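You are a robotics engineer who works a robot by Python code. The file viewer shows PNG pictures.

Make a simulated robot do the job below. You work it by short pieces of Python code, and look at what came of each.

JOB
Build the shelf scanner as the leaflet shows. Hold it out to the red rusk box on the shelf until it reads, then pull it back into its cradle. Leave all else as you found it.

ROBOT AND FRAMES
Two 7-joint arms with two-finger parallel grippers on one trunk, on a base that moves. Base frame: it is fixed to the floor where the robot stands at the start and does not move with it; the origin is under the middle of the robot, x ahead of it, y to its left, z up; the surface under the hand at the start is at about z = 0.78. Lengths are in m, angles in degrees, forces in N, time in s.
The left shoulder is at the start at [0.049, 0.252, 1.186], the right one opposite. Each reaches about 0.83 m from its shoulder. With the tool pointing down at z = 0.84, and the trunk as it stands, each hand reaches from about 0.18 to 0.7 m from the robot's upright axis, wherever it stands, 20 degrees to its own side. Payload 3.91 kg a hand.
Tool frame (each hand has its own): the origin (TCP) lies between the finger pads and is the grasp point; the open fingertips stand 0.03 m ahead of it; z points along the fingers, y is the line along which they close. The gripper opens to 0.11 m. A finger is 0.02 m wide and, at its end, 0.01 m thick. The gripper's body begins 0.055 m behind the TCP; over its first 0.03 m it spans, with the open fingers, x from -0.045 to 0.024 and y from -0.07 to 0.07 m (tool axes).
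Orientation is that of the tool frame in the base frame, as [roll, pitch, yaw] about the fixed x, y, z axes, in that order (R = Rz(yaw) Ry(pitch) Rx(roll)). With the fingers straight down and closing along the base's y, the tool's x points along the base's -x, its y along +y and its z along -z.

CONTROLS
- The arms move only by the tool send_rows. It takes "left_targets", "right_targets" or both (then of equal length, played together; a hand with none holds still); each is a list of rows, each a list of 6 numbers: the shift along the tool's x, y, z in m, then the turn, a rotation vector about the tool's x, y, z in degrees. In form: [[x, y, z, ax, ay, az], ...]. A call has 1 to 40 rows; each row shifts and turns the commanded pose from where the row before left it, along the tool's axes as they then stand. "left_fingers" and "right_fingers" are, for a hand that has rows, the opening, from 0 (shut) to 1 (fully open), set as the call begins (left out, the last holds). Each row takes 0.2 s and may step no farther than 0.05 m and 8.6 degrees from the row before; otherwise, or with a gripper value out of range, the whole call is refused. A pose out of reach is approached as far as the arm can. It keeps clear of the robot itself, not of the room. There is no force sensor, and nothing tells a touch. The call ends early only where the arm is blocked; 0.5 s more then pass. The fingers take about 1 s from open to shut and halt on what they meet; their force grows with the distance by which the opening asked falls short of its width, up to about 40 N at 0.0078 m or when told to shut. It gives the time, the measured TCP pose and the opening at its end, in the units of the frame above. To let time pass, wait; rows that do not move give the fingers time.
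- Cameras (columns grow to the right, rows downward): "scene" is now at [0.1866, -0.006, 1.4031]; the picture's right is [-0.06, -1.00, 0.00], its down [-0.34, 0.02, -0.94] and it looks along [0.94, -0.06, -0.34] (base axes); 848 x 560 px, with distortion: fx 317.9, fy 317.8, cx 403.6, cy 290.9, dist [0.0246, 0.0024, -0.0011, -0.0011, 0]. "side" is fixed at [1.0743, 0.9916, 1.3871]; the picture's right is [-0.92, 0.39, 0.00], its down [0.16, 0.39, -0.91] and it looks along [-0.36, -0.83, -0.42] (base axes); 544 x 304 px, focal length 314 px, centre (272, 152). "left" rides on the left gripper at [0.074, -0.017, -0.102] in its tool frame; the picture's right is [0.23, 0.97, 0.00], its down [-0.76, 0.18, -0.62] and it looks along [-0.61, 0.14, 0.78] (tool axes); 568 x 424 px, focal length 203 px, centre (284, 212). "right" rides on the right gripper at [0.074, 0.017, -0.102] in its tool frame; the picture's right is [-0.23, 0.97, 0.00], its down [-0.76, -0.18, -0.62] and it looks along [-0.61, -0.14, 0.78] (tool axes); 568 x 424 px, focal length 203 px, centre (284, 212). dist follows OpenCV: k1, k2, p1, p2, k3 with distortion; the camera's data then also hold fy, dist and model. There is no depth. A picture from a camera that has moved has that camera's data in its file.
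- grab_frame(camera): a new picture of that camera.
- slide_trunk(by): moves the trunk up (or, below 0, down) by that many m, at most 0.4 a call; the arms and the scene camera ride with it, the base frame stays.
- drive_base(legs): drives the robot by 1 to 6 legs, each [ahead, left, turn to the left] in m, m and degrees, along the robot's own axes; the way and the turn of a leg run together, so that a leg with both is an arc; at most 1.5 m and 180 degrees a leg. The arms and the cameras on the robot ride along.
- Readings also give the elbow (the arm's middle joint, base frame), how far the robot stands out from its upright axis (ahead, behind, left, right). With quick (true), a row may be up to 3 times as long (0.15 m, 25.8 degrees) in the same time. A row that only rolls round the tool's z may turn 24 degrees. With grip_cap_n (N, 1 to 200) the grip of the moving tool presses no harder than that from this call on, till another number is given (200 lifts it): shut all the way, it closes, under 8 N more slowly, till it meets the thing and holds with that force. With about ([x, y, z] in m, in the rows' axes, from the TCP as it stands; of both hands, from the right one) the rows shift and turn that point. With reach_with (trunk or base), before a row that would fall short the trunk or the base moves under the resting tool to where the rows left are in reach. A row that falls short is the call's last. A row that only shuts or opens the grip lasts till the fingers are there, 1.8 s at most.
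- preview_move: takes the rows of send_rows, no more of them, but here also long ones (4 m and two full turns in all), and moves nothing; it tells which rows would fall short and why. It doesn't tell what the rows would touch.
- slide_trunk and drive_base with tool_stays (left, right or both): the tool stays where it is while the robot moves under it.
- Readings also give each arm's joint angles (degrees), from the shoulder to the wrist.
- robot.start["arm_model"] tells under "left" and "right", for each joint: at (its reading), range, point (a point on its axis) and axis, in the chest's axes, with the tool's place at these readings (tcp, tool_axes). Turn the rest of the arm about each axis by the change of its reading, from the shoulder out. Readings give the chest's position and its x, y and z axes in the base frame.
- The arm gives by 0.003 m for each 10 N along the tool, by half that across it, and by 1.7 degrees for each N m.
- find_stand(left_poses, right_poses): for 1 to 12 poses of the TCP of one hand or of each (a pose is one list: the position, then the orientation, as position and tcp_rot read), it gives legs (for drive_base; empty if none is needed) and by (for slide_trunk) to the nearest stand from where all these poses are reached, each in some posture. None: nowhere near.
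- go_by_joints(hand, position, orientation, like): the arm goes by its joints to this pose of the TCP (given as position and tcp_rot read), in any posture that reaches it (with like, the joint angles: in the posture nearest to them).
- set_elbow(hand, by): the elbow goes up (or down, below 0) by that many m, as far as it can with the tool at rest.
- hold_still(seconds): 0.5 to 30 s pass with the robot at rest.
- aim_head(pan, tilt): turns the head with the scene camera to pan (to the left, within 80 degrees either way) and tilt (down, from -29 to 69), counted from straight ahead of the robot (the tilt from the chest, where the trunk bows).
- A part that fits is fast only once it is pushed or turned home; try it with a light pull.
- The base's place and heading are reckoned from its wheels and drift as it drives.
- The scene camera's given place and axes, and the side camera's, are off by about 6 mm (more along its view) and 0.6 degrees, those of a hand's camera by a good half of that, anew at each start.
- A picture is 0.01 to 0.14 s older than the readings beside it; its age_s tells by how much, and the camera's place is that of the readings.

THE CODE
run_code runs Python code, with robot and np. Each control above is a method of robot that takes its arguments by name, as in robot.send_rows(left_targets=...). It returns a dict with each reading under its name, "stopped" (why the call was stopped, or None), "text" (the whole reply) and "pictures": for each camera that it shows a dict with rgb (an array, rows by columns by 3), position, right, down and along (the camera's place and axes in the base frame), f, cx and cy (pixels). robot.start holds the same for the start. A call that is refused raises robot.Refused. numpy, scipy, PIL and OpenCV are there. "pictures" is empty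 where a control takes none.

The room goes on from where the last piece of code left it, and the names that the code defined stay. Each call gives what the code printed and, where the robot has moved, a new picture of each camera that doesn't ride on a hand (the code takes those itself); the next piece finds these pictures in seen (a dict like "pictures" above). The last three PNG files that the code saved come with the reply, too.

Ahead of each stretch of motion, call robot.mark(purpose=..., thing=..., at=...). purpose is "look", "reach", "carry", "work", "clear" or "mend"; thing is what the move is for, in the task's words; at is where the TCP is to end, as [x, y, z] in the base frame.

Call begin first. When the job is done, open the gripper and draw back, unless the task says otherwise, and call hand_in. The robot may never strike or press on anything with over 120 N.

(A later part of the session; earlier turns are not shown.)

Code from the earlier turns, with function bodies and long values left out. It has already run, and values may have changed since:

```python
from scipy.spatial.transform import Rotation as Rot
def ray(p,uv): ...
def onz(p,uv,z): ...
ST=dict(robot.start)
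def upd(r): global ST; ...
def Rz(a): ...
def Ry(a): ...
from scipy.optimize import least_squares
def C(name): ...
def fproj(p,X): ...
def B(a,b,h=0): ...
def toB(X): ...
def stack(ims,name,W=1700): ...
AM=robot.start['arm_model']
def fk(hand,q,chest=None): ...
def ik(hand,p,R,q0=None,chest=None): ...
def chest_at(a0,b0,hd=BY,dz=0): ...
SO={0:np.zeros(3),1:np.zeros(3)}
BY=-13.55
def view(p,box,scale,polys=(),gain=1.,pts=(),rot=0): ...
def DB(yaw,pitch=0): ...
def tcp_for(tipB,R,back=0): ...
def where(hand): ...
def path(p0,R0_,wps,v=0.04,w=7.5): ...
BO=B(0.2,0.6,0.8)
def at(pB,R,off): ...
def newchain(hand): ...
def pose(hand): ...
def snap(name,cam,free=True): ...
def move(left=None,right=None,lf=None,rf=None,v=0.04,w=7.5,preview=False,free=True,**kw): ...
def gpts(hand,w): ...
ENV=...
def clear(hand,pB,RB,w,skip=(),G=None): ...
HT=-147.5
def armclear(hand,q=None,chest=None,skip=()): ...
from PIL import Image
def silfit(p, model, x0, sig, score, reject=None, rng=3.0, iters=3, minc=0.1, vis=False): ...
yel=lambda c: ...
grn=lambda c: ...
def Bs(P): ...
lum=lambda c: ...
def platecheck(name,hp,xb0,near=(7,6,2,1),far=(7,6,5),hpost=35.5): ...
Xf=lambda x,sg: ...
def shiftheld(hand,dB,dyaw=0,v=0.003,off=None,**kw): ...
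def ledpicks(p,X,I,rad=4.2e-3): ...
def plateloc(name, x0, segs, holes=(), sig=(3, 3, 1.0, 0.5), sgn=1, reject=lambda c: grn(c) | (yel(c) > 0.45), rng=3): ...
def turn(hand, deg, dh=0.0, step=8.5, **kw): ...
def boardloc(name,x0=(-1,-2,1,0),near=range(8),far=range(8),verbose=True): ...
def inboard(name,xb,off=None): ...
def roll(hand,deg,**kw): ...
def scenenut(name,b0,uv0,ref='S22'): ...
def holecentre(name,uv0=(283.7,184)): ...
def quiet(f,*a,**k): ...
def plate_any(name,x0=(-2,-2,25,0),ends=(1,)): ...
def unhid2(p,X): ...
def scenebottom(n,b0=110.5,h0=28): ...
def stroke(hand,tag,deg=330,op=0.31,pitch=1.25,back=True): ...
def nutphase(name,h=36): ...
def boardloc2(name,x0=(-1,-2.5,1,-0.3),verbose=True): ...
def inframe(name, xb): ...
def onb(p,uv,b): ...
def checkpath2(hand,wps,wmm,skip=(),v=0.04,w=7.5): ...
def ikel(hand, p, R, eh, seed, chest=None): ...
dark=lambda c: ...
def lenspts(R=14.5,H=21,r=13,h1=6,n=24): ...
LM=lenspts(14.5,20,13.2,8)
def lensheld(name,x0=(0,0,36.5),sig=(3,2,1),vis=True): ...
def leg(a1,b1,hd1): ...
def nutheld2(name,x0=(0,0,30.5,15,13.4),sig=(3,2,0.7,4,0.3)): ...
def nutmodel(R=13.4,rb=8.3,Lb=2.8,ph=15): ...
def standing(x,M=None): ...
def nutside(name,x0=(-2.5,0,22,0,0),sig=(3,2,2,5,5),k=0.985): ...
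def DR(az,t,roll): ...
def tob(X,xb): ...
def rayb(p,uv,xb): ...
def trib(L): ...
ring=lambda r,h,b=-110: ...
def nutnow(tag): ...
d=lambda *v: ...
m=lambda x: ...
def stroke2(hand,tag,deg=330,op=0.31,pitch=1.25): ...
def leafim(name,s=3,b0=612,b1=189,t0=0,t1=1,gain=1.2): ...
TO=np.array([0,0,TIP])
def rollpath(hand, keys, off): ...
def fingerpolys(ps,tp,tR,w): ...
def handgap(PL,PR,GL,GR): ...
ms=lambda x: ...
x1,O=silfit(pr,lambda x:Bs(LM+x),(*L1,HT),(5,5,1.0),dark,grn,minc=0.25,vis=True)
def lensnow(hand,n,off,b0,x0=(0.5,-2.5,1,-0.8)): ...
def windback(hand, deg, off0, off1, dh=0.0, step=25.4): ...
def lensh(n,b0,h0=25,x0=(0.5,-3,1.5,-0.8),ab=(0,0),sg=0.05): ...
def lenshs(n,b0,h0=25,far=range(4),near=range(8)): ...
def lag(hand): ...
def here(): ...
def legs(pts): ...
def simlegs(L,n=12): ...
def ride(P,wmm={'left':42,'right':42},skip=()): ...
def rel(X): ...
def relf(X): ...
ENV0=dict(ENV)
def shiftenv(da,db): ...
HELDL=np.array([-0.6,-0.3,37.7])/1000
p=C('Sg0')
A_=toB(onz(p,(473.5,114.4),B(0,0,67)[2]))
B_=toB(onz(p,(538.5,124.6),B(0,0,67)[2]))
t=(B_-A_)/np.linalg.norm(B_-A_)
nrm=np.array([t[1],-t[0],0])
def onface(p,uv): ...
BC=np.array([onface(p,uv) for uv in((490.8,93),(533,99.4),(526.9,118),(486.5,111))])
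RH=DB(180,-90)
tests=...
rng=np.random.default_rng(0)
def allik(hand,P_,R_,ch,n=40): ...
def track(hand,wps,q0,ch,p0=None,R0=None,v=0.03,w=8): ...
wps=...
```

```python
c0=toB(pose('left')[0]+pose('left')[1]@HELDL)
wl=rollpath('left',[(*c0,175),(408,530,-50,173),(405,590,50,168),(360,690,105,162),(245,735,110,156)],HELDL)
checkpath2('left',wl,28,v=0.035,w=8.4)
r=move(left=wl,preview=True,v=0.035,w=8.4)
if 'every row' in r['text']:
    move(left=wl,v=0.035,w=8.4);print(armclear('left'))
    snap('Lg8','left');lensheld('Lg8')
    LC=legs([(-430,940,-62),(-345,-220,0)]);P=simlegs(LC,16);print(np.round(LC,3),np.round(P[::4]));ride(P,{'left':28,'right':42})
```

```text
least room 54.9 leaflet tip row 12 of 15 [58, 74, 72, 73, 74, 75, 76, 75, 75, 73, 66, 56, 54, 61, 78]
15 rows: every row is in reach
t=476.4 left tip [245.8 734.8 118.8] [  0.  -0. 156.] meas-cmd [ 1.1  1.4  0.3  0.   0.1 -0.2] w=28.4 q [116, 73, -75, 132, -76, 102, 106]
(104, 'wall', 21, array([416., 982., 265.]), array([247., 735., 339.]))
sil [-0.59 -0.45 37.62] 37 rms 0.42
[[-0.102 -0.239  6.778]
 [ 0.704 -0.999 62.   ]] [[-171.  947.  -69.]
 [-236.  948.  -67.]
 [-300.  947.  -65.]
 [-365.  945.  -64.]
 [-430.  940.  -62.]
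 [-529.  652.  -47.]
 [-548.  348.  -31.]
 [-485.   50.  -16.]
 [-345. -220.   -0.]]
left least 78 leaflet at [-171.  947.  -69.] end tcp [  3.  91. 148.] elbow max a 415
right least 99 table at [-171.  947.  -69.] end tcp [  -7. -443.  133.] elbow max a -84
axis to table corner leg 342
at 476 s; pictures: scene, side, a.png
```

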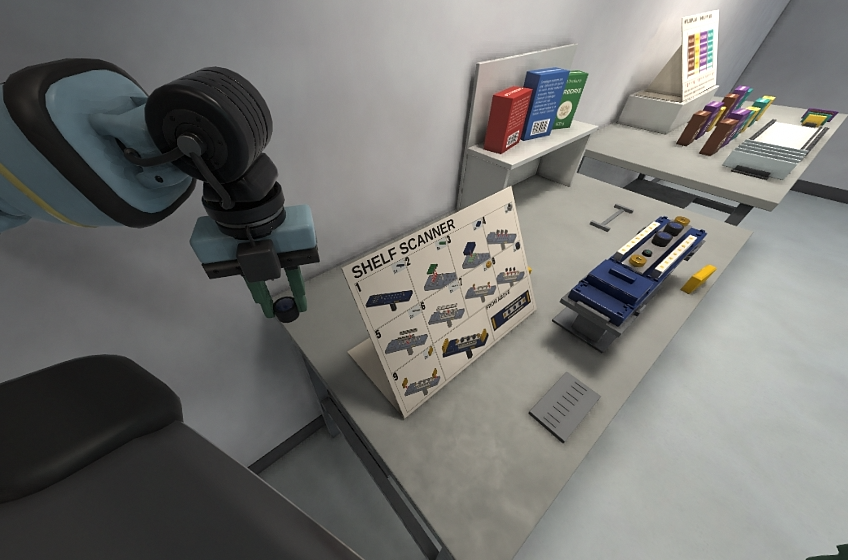

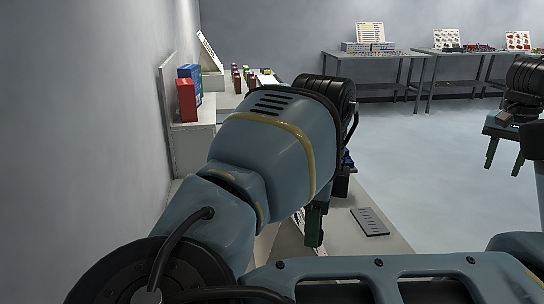

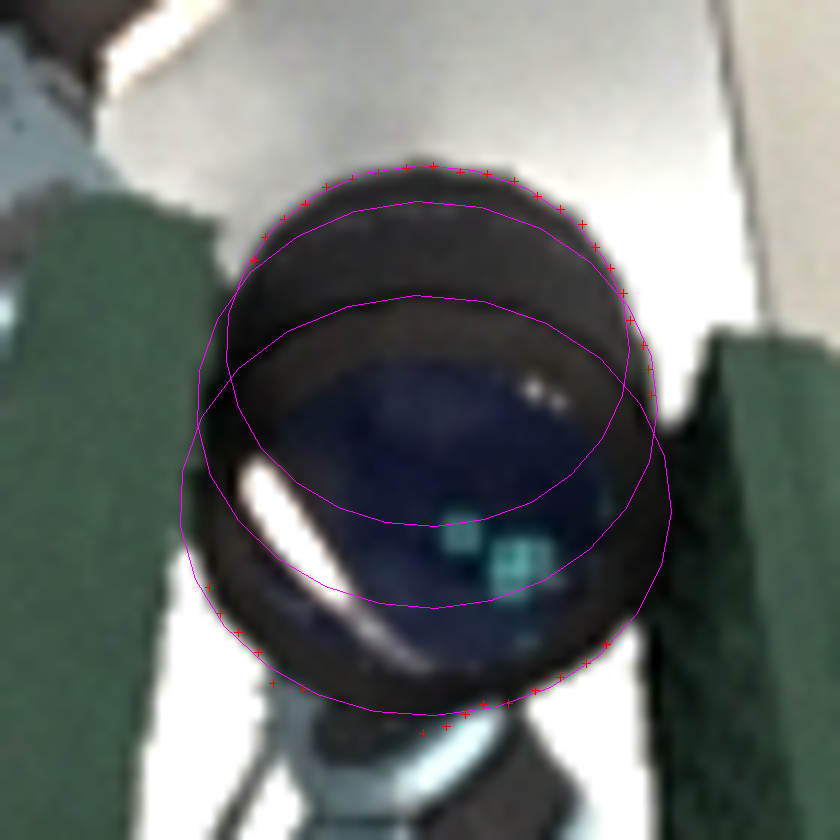

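```python
r=upd(robot.drive_base(legs=LC));print(r['stopped'],r['clock'],here())
r=upd(robot.aim_head(pan=18,tilt=56))
STAND=5;SO[STAND]=np.zeros(3);newchain('left');newchain('right')
snap('Sh0','scene');snap('Lh0','left');snap('Rh0','right')
Image.fromarray(C('Sh0')['rgb']).resize((1696,1120),Image.BICUBIC).save('a.png')
stack([view(C('Lh0'),(0,0,568,424),1.48,gain=1.2),view(C('Rh0'),(0,0,568,424),1.48,gain=1.2)],'b.png')
print(where('left'),where('right'))
```

```text
None 487.9 [-362.0556 -230.5715   -3.8776]
(array([  4. ,  61.9, 118.5]), array([   0.1,   -0.2, -139.1])) (array([ -41.4, -470.5,  104.8]), array([  0.2,  -0. , -75.5]))
at 489 s; pictures: scene, side, a.png, b.png
```

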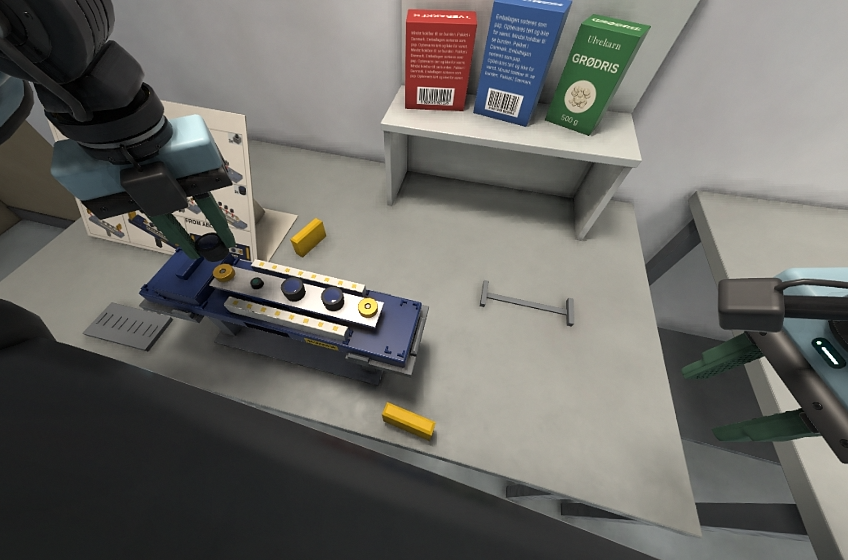

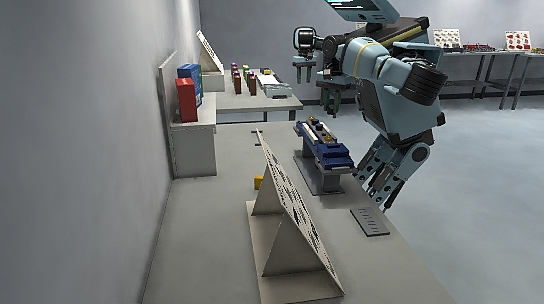

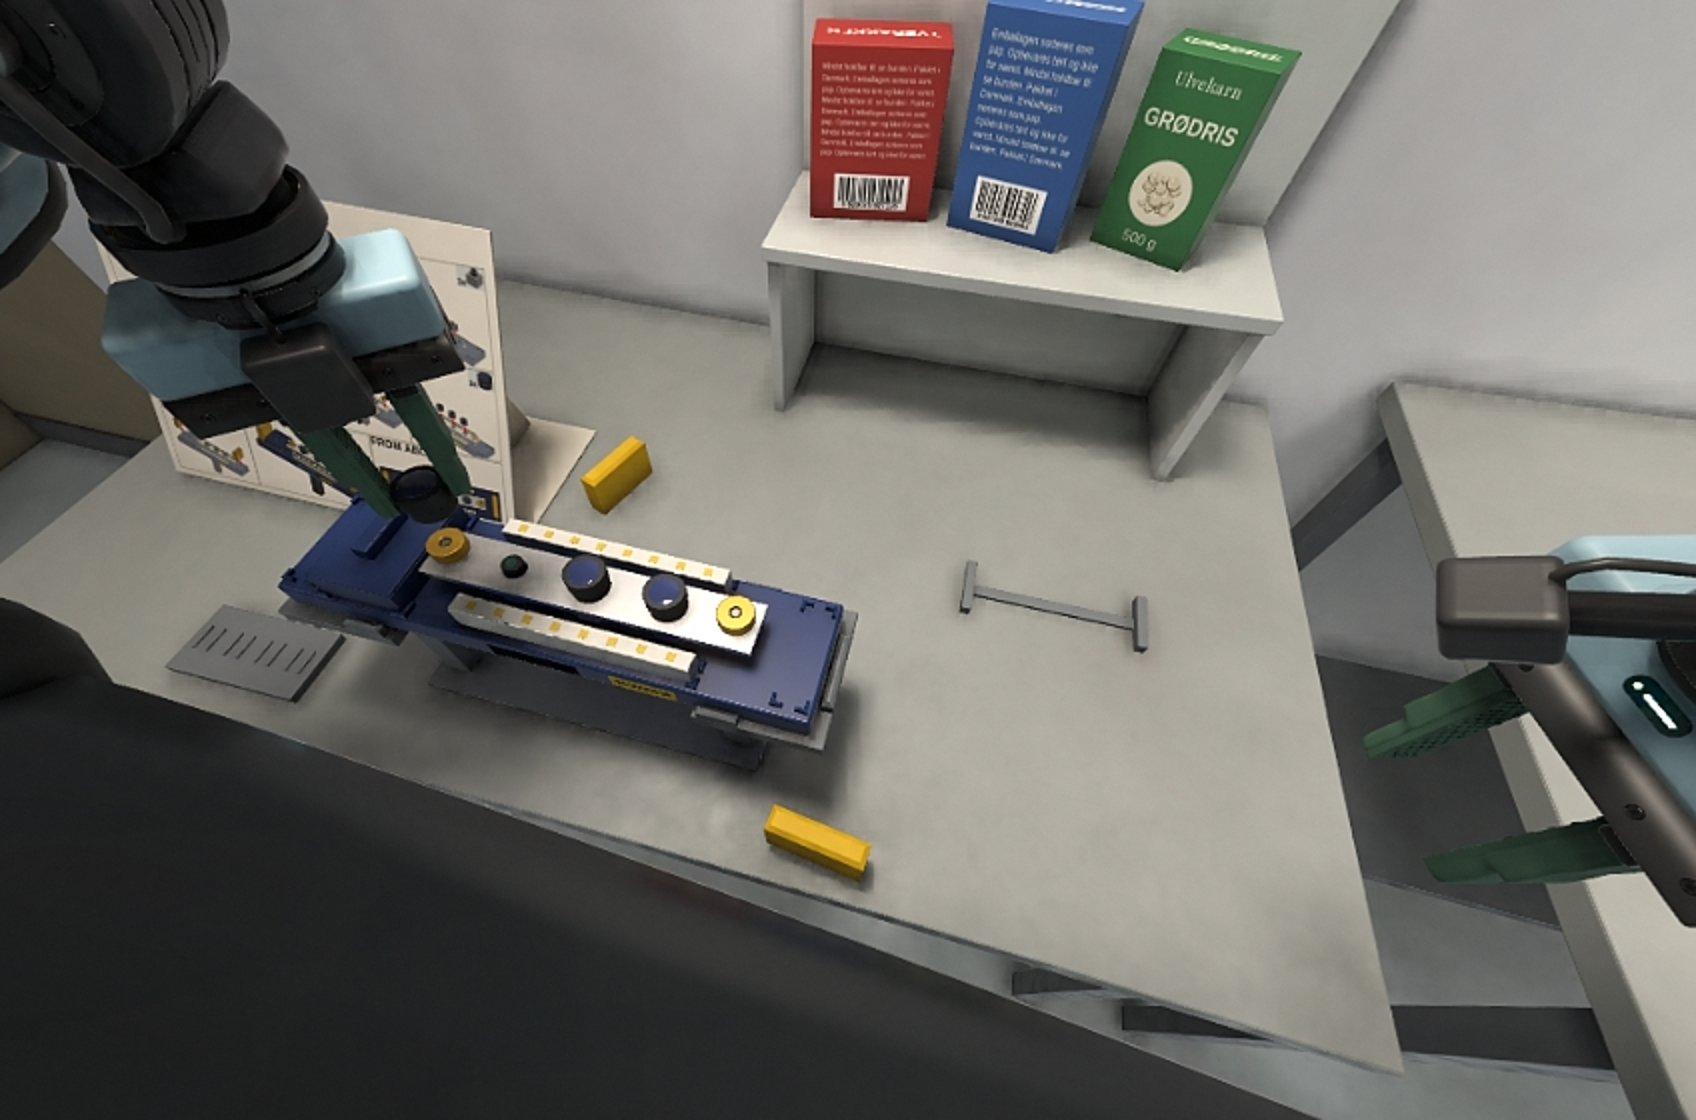

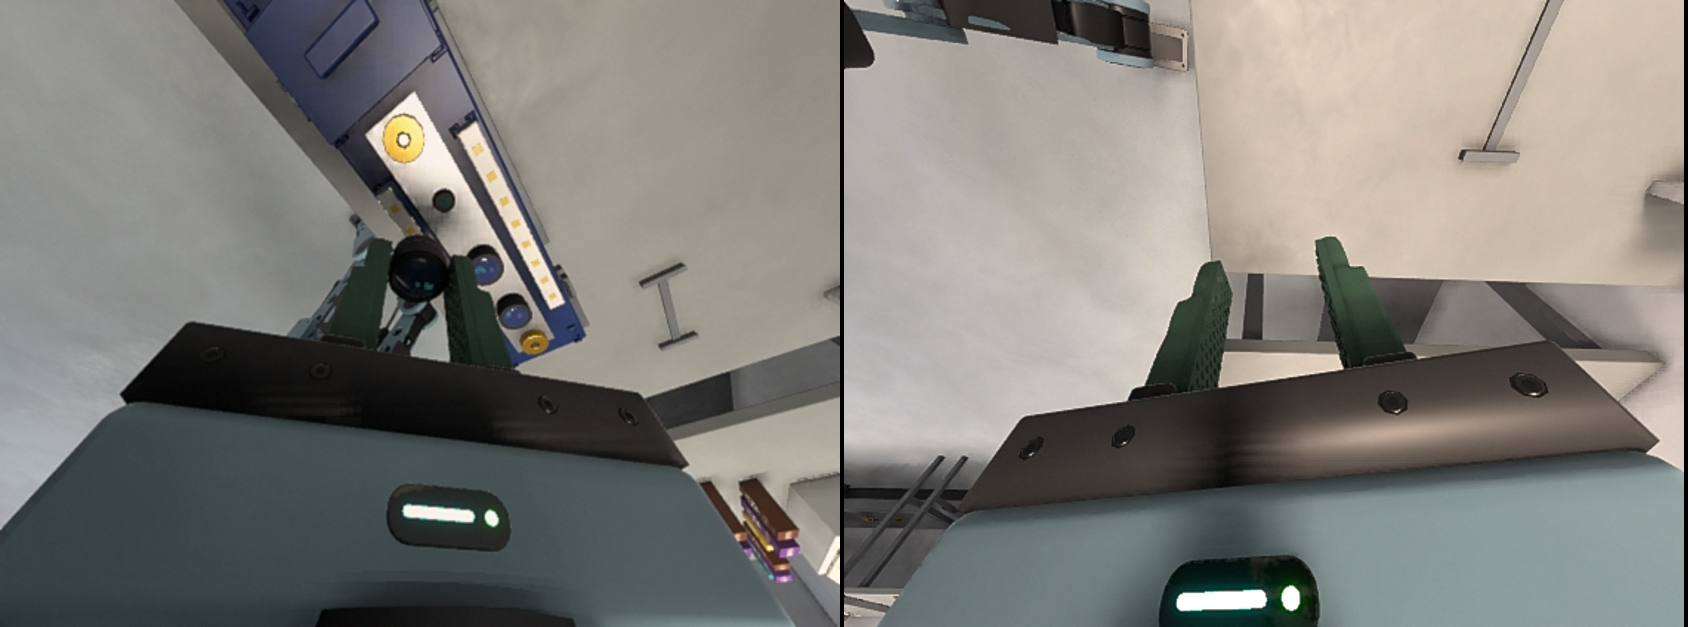

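```python
ps=C('Sh0');z36=B(0,0,36)[2]
nl=toB(onz(ps,(223.3,271),z36));nr=toB(onz(ps,(367.8,306),z36));c=(nl+nr)/2;yw=np.degrees(np.arctan2(-(nl-nr)[0],(nl-nr)[1]));print(np.round(nl),np.round(nr),np.round(c,1),yw)
xs=boardloc('Sh0',(c[0],c[1],0,yw))
pl_=C('Lh0');nl2=toB(onz(pl_,(403.5/1.48,139/1.48),z36));print(np.round(nl2,1))
xb=boardloc2('Lh0',(*(c[:2]+nl2[:2]-nl[:2]),1,yw))
```

```text
[ 22. 103.  36.] [  17. -117.   36.] [19.9 -6.7 36. ] -1.3395666869270502
Sh0 board [20.24 -5.69 -0.91 -1.52] 8 8 med 0.07
[ 21.5 102.9  36. ]
Lh0 board [18.97 -8.62  0.14 -1.38] [4, 6, 7] [0, 1, 2, 3, 4, 5, 6, 7] med 0.04
at 489 s; pictures: none, as the robot has not moved
```

```python
OLD=(BO.copy(),BY);BO=B(19.3,-8.0,0);BY=BY-1.4
ENV.clear();ENV.update(ENV0);ENV.pop('leafback',None)
for k in('cradleL','cradleR','pillarL','pillarR','base','leaflet','shelf','shelfL','shelfR','wall','lipL','bump2','stand','table2'):
    v=ENV0[k];ENV[k]=(Rz(0.9)@(np.array(v[0],float)-[0.5,-2.5,0]),v[1],Rz(0.9)@v[2])
print(here(),where('left'),where('right'))
xs=boardloc('Sh0',(0.9,2,-1,0));xb=boardloc2('Lh0',(0,0,0,0))
ps=C('Sh0')
stack([view(ps,(280,210,340,265),14),view(ps,(372,392,447,447),11)],'a.png')
print(ENV['guides'],ENV['bump2'])
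```

```text
[-375.7783 -231.9191   -2.4776] (array([-17. ,  69.5, 118.5]), array([   0.1,   -0.2, -137.7])) (array([ -49.3, -463.9,  104.8]), array([  0.2,  -0. , -74.1]))
Sh0 board [ 0.91  2.35 -0.96 -0.12] 8 8 med 0.06
Lh0 board [-0.31 -0.64  0.12  0.02] [4, 6, 7] [0, 1, 2, 3, 4, 5, 6, 7] med 0.04
(array([ 0. , 31. ,  2.5]), array([ 47. , 205. ,   2.5]), array([[1., 0., 0.],
       [0., 1., 0.],
       [0., 0., 1.]])) (array([ 232.4213,  134.1673, -125.    ]), array([42, 11, 23]), array([[ 0.9449,  0.3272,  0.    ],
       [-0.3272,  0.9449,  0.    ],
       [ 0.    ,  0.    ,  1.    ]]))
at 489 s; pictures: a.png
```

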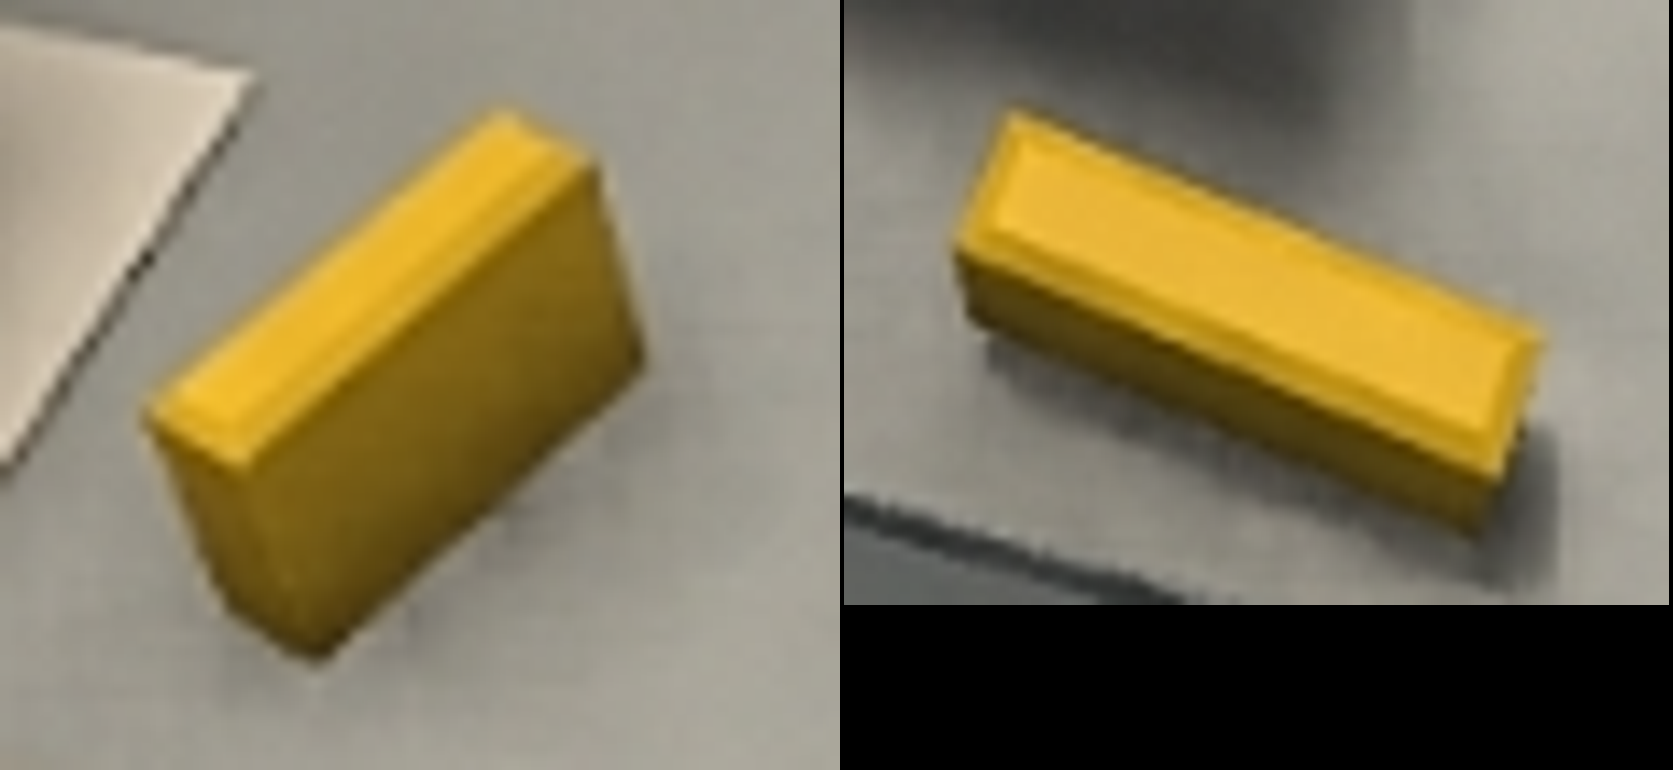

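```python
def bumpts(L=80,W=18,H=50,c=3):
    return np.array([[i*(L/2-k),j*(W/2-k),h] for k,h in((0,0),(0,H-c),(c,H)) for i,j in((1,1),(1,-1),(-1,-1),(-1,1))])
BE=[[0,1,2,3,0],[4,5,6,7,4],[8,9,10,11,8]]+[[i,i+4,i+8] for i in range(4)]
mb=lambda x:Bs(bumpts(*x[3:6])@Rz(x[2]).T+[x[0],x[1],HT-1])
g2=toB(onz(ps,(306.5,230.5),B(0,0,HT+48)[2]));g1=toB(onz(ps,(409,418.5),B(0,0,HT+48)[2]));print(g1,g2)
xb2,O2=silfit(ps,mb,(g2[0],g2[1],-19,80,18,50),(9,9,9,4,3,5),yel,None,vis=True,iters=5)
xb1,O1=silfit(ps,mb,(g1[0],g1[1],80,*xb2[3:]),(9,9,19,3,2,.5),yel,None,vis=True,iters=5)
stack([view(ps,(280,210,340,265),14,polys=[fproj(ps,mb(xb2))[e] for e in BE]),view(ps,(372,392,447,447),11,polys=[fproj(ps,mb(xb1))[e] for e in BE])],'a.png')
```

```text
[ -95.942 -195.375  -99.5  ] [221.0847 120.6227 -99.5   ]
sil [223.96 122.38 -18.3   79.39  19.79  50.22] 57 rms 0.09
sil [ -95.13 -194.91   83.5    80.58   20.54   50.28] 72 rms 0.13
at 489 s; pictures: a.png
```

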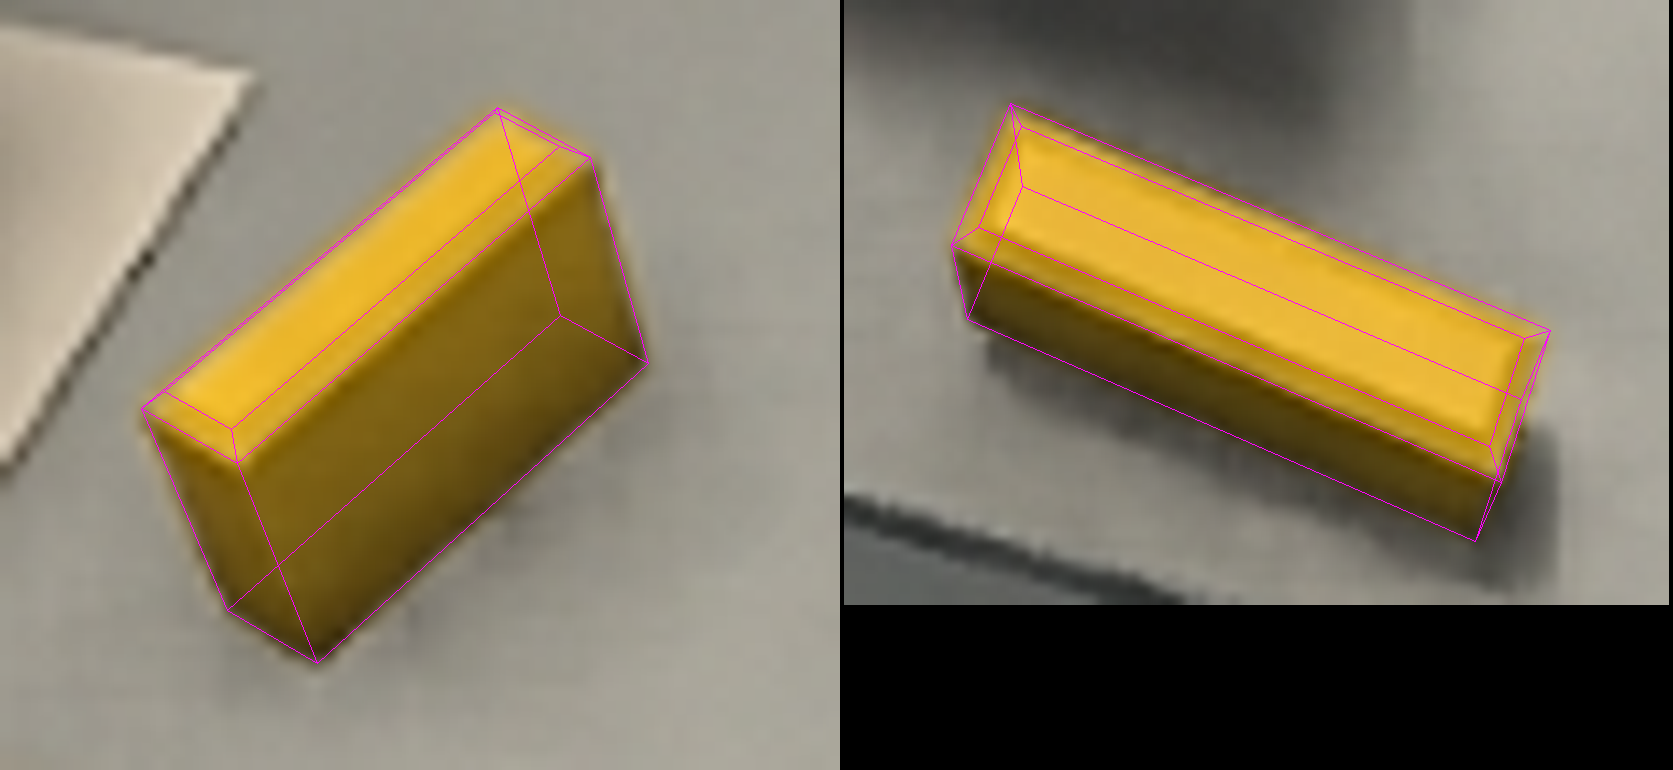

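```python
BM=bumpts(80,20,50,4)
B1=np.array([-96.0,-197.2,83.6]);B2=np.array([223.1,120.1,-18.2])
ENV['bump2']=(np.array([B2[0],B2[1],HT+25]),np.array([40,10,25.]),Rz(B2[2]))
Rb=DB(B1[2]-180,-25);u1=Rz(B1[2])@[1,0,0]
tipg=np.r_[B1[:2],HT+28]+2*u1;pg=at(tipg,Rb,TO)
print(clear('right',toB(pg),Rz(-BY)@Rb,40,(),gpts('right',40)))
wr=[(at((-70,-370,30),DB(-84,-12),TO),DB(-84,-12)),(pg-Rb[:,2]*0.09,Rb),(pg-Rb[:,2]*0.042,Rb,0.016)]
checkpath2('right',wr+[(pg,Rb)],42,v=0.03,w=8.4)
wl=[(at((-3,62,60),DB(225),HELDL),DB(225),0.012),(at((-0.3,59.6,35),DB(225),HELDL),DB(225),0.006)]
r=move(left=wl,right=wr+[(pg,Rb)],preview=True,v=0.03,w=8.4)
PL=path(*pose('left'),wl,0.03,8.4);PR=path(*pose('right'),wr,0.03,8.4);print(len(PL),len(PR),handgap(PL,PR,gpts('left',28)[0],gpts('right',42)[0]))
q,e=ikel('right',pg,Rb,120,ST['right_joint angles']);print(np.round(q),e,armclear('right',q))
```

```text
(np.float64(22.118157328643598), 'guides', np.str_('cam'))
least room 22.1 guides cam row 14 of 15 [99, 99, 99, 99, 99, 99, 99, 79, 58, 40, 34, 34, 32, 31, 22]
15 rows: every row is in reach
10 13 [358, 342, 327, 311, 295, 279, 264, 249, 234, 221, 213, 208, 204]
[  90.   21. -104.  125. -131.   62.   26.] 2.864204576877525e-13 (97, 'cradleR', 11, array([ -45., -587.,  120.]), array([-106., -287.,   79.]))
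at 489 s; pictures: scene, side
```

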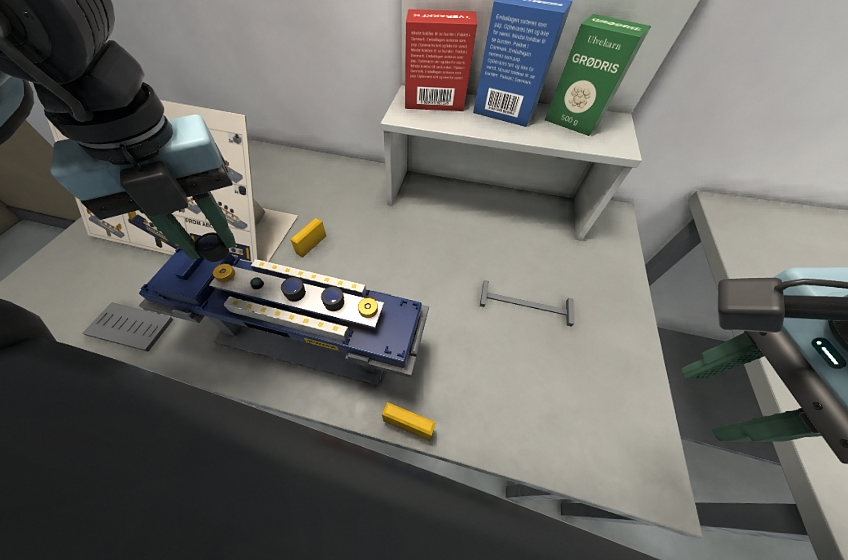

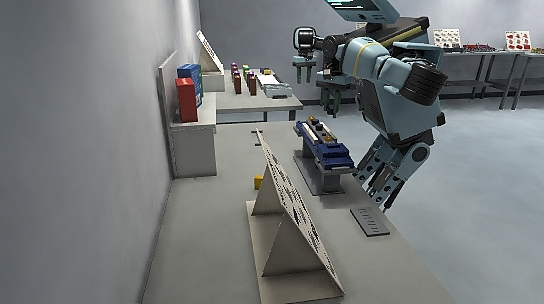

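```python
robot.mark(purpose='carry',thing='lens',at=at((0,60,25),DB(225),HELDL).tolist())
move(left=wl,right=wr,v=0.03,w=8.4)
snap('Lh1x','left');snap('Rh1','right');snap('Sh1','scene')
X0=(0,0,0.5,0)
xl=lensheld('Lh1x',(-0.6,-0.3,37.7),(3,2,0.3),vis=False);c=lensnow('left','Lh1x',HELDL,60,X0)
pr=C('Rh1');mb2=lambda x:Bs(BM@Rz(x[3]).T+x[:3])
x1,O=silfit(pr,mb2,(*B1[:2],HT,B1[2]),(5,5,2,5),yel,grn,vis=True,iters=5);boardloc2('Rh1',X0)
stack([view(C('Lh1x'),(0,0,568,424),1.48,gain=1.2),view(pr,(0,0,568,424),1.48,polys=[fproj(pr,mb2(x1))[e] for e in BE]),view(C('Sh1'),(200,230,340,340),6,gain=1.8)],'a.png')
```

```text
t=492.0 left tip [ 1.  59.4 43.8] [   0.     0.  -135.1] meas-cmd [ 1.3 -0.7  0.2 -0.  -0.  -0.1] w=28.4 q [105, 71, -81, 131, -90, 94, 108]
t=492.0 right tip [ -97.5 -213.2  -82.3] [ -0.   24.9 -96.4] meas-cmd [ 0.9 -0.5 -1.5 -0.1  0.1  0.2] w=42.5 q [84, 25, -94, 130, -128, 71, 20]
sil [ 1.14 -1.14 35.19] 33 rms 0.6
Lh1x board [-0.27  0.48  1.37  0.08] [4, 5, 7] [0, 1, 2, 3, 4, 5, 6, 7] med 0.09
lens bottom [ 0.89 -1.37 33.79]
sil [ -94.28 -196.55 -147.48   83.83] 133 rms 0.12
Traceback (most recent call last):
  File "code265", line 7, in <module>
    x1,O=silfit(pr,mb2,(*B1[:2],HT,B1[2]),(5,5,2,5),yel,grn,vis=True,iters=5);boardloc2('Rh1',X0)
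                                                                              ~~~~~~~~~^^^^^^^^^^
  File "code164", line 11, in boardloc2
    s=least_squares(lambda x:np.r_[((fproj(p,np.r_[Xf(x,-1)[In],Xf(x,1)[If]])-uv)/0.2).ravel(),(x-x0)/[5,5,3,3]],x,loss='soft_l1');x=s.x
  File "code164", line 11, in <lambda>
    s=least_squares(lambda x:np.r_[((fproj(p,np.r_[Xf(x,-1)[In],Xf(x,1)[If]])-uv)/0.2).ravel(),(x-x0)/[5,5,3,3]],x,loss='soft_l1');x=s.x
                                     ~~~~~~~~~~~~~~~~~~~~~~~~~~~~~~~~~~~~~~~~^~~
ValueError: operands could not be broadcast together with shapes (0,2) (0,)
at 492 s; pictures: scene, side
```

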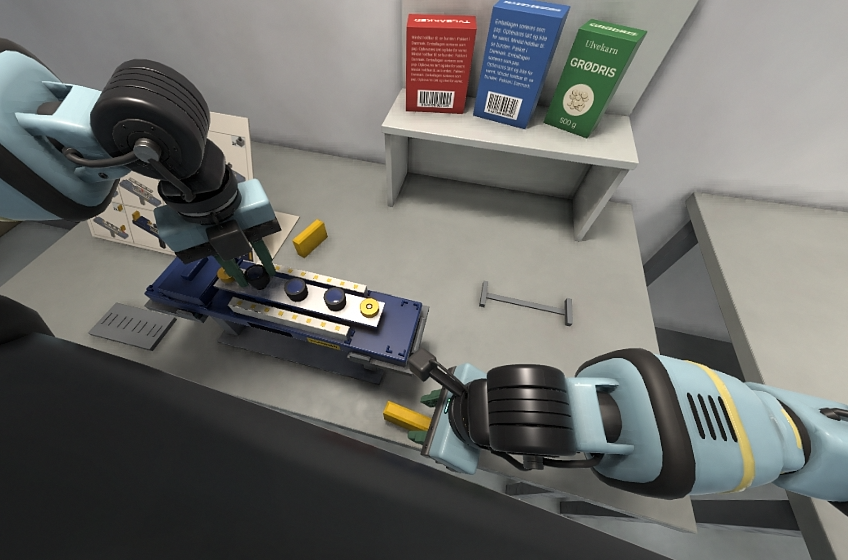

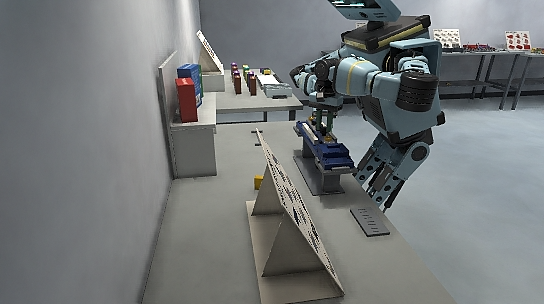

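```python
ps=C('Sh1');xs=boardloc('Sh1',(0.9,2.3,-1,0),near=range(8),far=range(7));print(ST['chest position'])
ms=lambda x:Bs((LM+x)@Rz(xs[3]).T+xs[:3])
pl=[fproj(ps,ms(c))[[*range(k,k+24),k]] for k in(0,48)]
stack([view(C('Lh1x'),(0,0,568,424),1.48,gain=1.2),view(pr,(0,0,568,424),1.48,polys=[fproj(pr,mb2(x1))[e] for e in BE]),view(ps,(225,250,295,305),10,gain=2.2),view(ps,(225,250,295,305),10,gain=2.2,polys=pl)],'a.png')
stack([view(C(n),(245,140,325,220),10,gain=2.2) for n in('Lg8','Lh1x')],'b.png')
```

```text
Sh1 board [ 0.92  2.49 -1.27 -0.05] 8 7 med 0.06
[0.0915, -0.1297, 1.1935]
at 492 s; pictures: a.png, b.png
```

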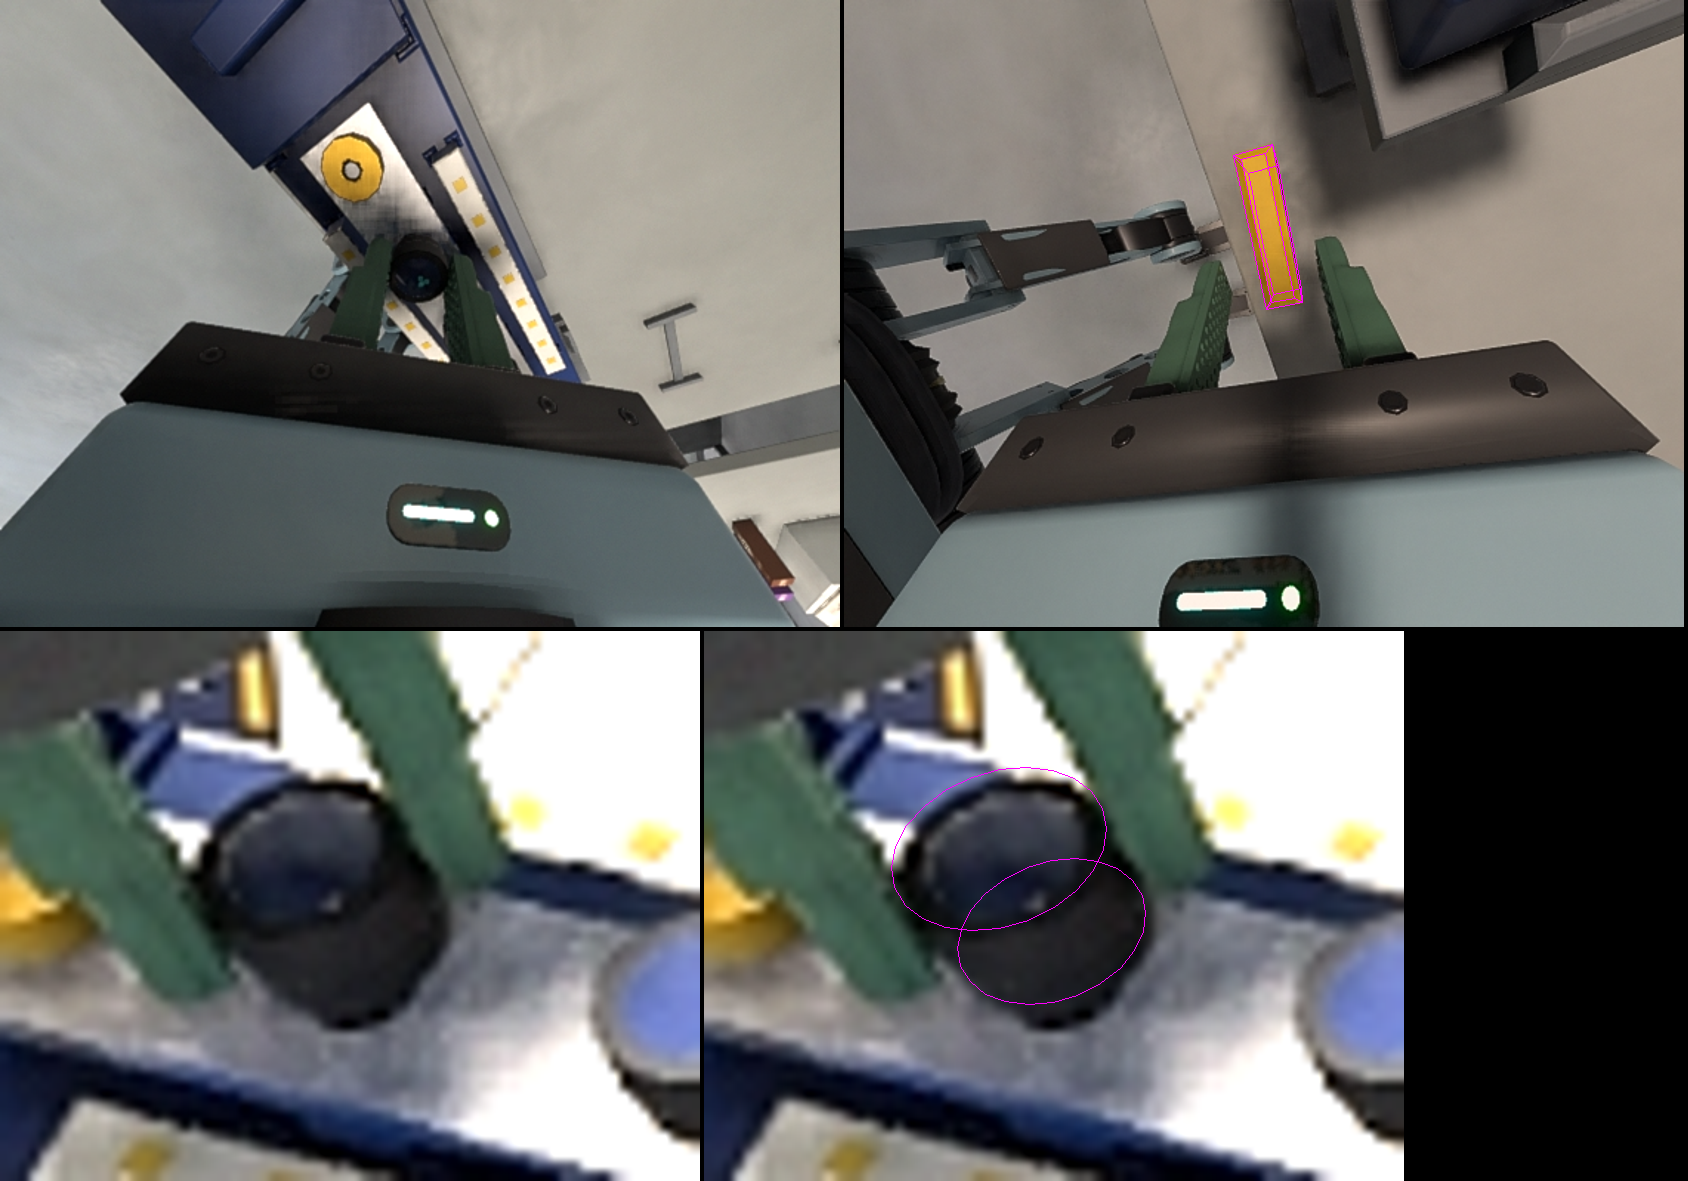

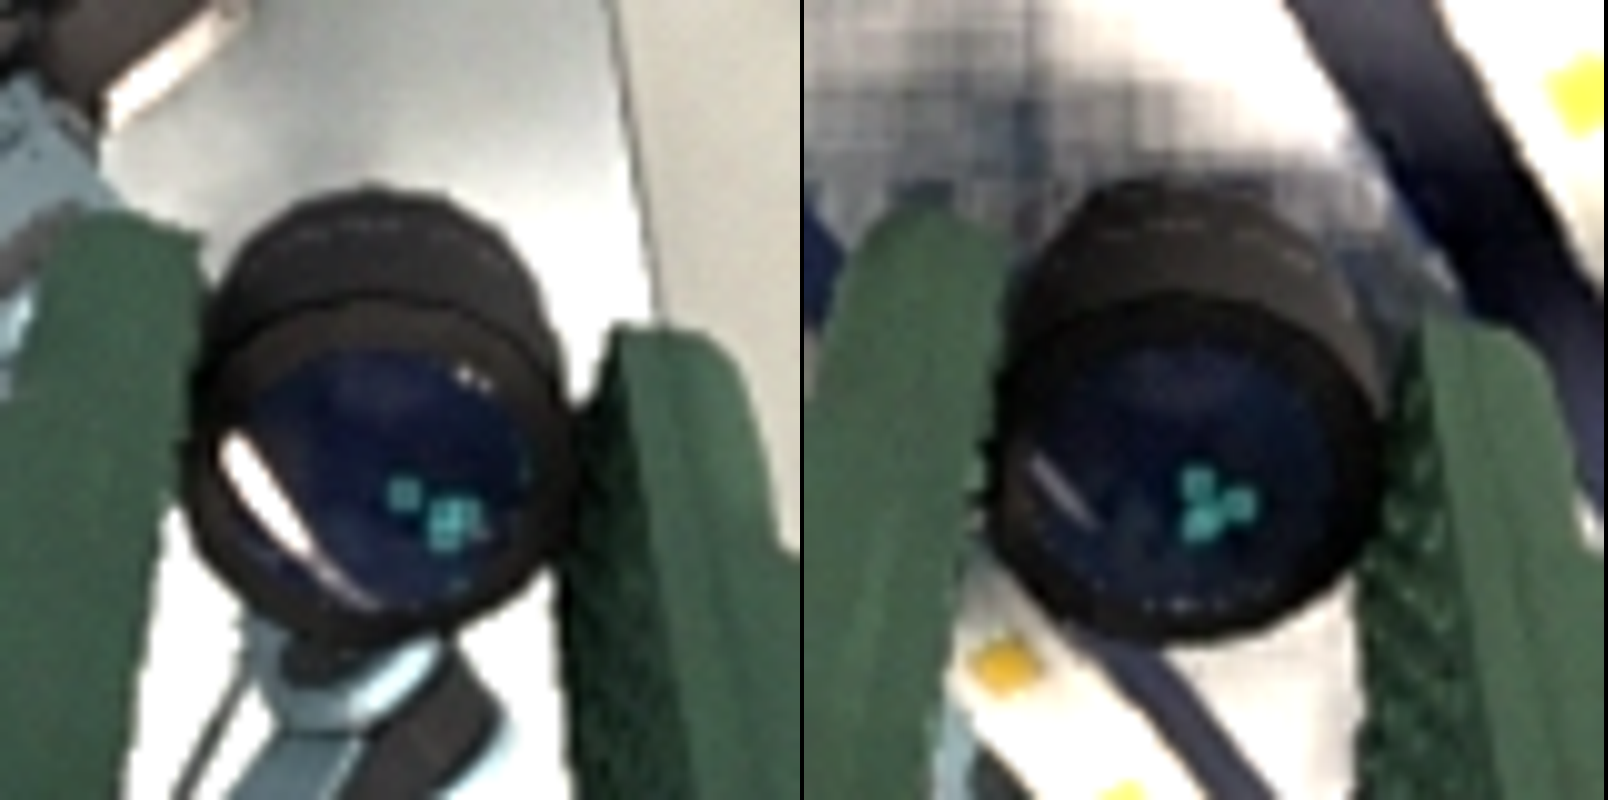

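```python
HELDL=np.array([-1.0,-0.2,38.4])/1000
B1=np.array([x1[0],x1[1],x1[3]]);Rb=DB(B1[2]-180,-25);u1=Rz(B1[2])@[1,0,0];pg=at(np.r_[B1[:2],HT+28]+2*u1,Rb,TO)
pl0,Rl0=pose('left')
robot.mark(purpose='reach',thing='bumper',at=pg.tolist())
move(left=[(pl0+d(-0.8,1.6,-2.3),Rl0,0.0008)],right=[(pg-Rb[:,2]*0.02,Rb,0.012),(pg,Rb,0.01)])
snap('Lh2x','left');snap('Rh2','right');c=lensnow('left','Lh2x',HELDL,60,X0)
def bumpheld(n,x0,sig=(3,3,3,3,3,3),vis=False):
    # bumper pose in the tool: x = origin (mm), pitch about y, turn about own vertical, roll about own length
    p=C(n);tp,tR=p['tcp'];m=lambda x:tp+(BM@bumpR(x).T+x[:3])@tR.T/1000
    x,O=silfit(p,m,x0,sig,yel,grn,vis=True,iters=4)
    if vis: view(p,(200,60,400,260),5,polys=[fproj(p,m(x))[e] for e in BE],pts=O).save('/tmp/a.png')
    return x
def bumpR(x): return Ry(x[3])@np.diag([1.,-1,-1])@Rz(x[4])@Rot.from_euler('x',x[5],degrees=True).as_matrix()
p=C('Rh2');tp,tR=p['tcp'];o=(B(*B1[:2],HT)-tp)@tR*1000;upT=tR[2];pit=np.degrees(np.arctan2(-upT[0],-upT[2]));print(o,upT,pit)
xh=bumpheld('Rh2',(*o,pit,0,0),vis=True)
```

```text
t=493.2 left tip [-0.3 60.9 41.3] [   0.    -0.  -135.1] meas-cmd [-1.4 -0.4 -0.8 -0.   0.  -0.1] w=28.4 q [104, 71, -81, 132, -90, 93, 108]
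t=493.2 right tip [ -94.4 -194.5 -119.3] [ -0.1  25.  -96.2] meas-cmd [-0.9  0.2  0.5 -0.1  0.2 -0.2] w=42.5 q [80, 22, -97, 124, -132, 67, 19]
Lh2x board [ 0.42 -0.46  1.64  0.07] [4, 5, 7] [0, 1, 2, 3, 4, 5, 6, 7] med 0.07
lens bottom [-1.74  0.68 30.08]
[-13.7526   0.5569  53.7486] [ 0.4221 -0.0014 -0.9065] -24.967656361872695
sil [-13.03  -0.76  53.24 -24.5   -0.03   0.66] 164 rms 0.09
at 493 s; pictures: scene, side, a.png
```

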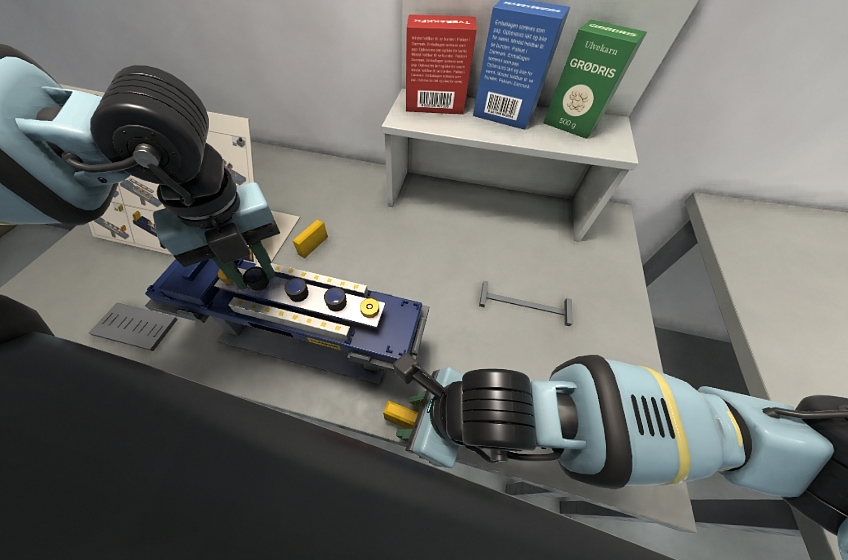

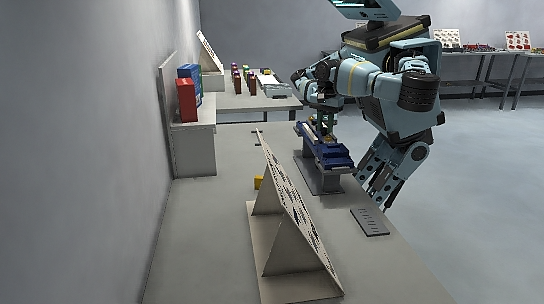

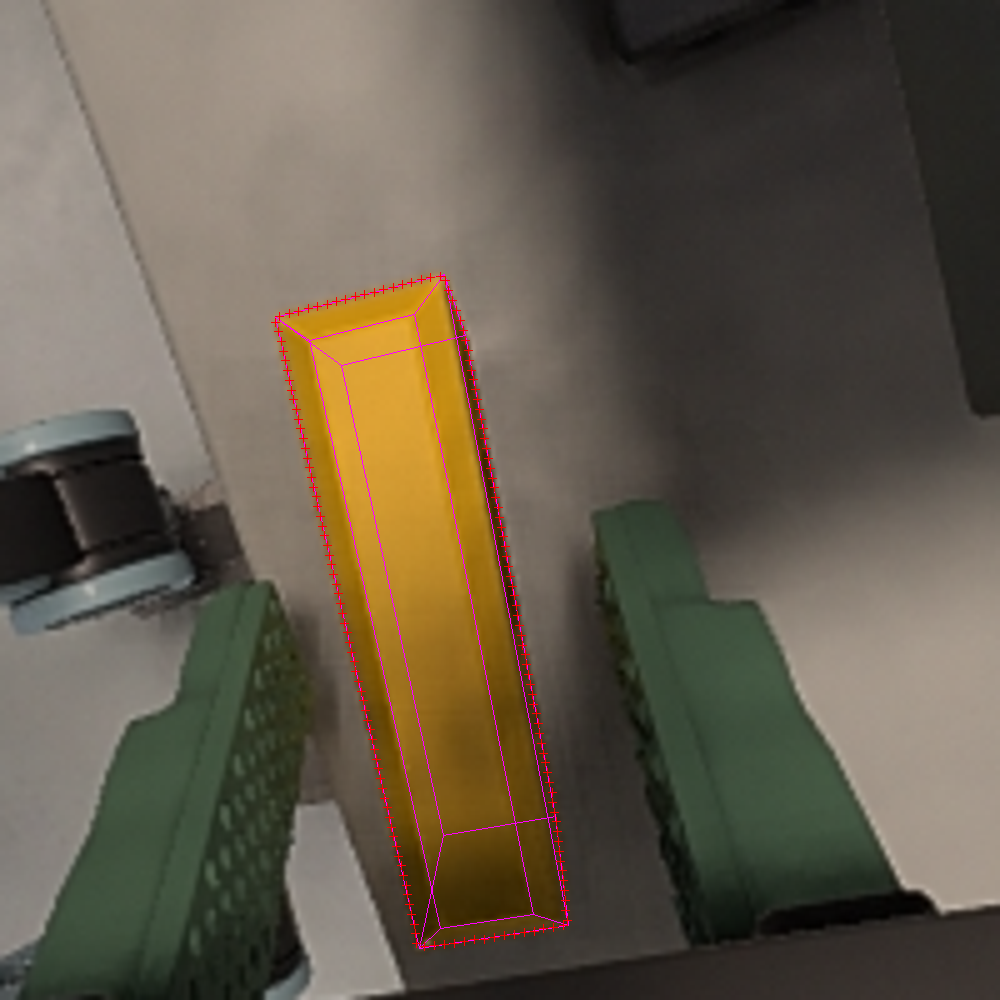

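```python
pl0,Rl0=pose('left');pr0,Rr0=pose('right')
robot.mark(purpose='carry',thing='lens',at=(pl0+d(0.9,-0.4,-5)).tolist())
move(left=[(pl0+d(0.9,-0.4,-0.5),Rl0,0.001),(pl0+d(0.9,-0.4,-5),Rl0,0.0015)],right=[(pr0,Rr0)],rf=0.0,free=False)
snap('Lh3x','left',False);snap('Rh3','right',False);c=lensnow('left','Lh3x',HELDL,60,X0);lensh('Lh3x',60,x0=X0)
xh=bumpheld('Rh3',xh)
```

```text
t=494.9 left tip [ 0.6 60.5 36.3] [   0.    -0.  -135.1] meas-cmd [-0.3  0.9  0.3  0.1 -0.1 -0.1] w=28.4 q [104, 71, -81, 132, -91, 92, 107]
t=494.9 right tip [ -94.4 -194.5 -119.3] [ -0.1  25.  -96.2] meas-cmd [ 0.1 -0.2  1.2 -0.   0.   0. ] w=18.7 q [81, 22, -97, 124, -132, 68, 19]
Lh3x board [-0.21 -0.26  1.54  0.1 ] [4, 5] [1, 2, 3, 4, 5, 6, 7] med 0.03
lens bottom [-0.18  1.07 25.65]
sil [-0.01  0.03 23.86] 25 rms 0.52
sil [-14.01   0.02  54.27 -25.24   0.01   0.37] 103 rms 0.15
at 495 s; pictures: scene, side
```

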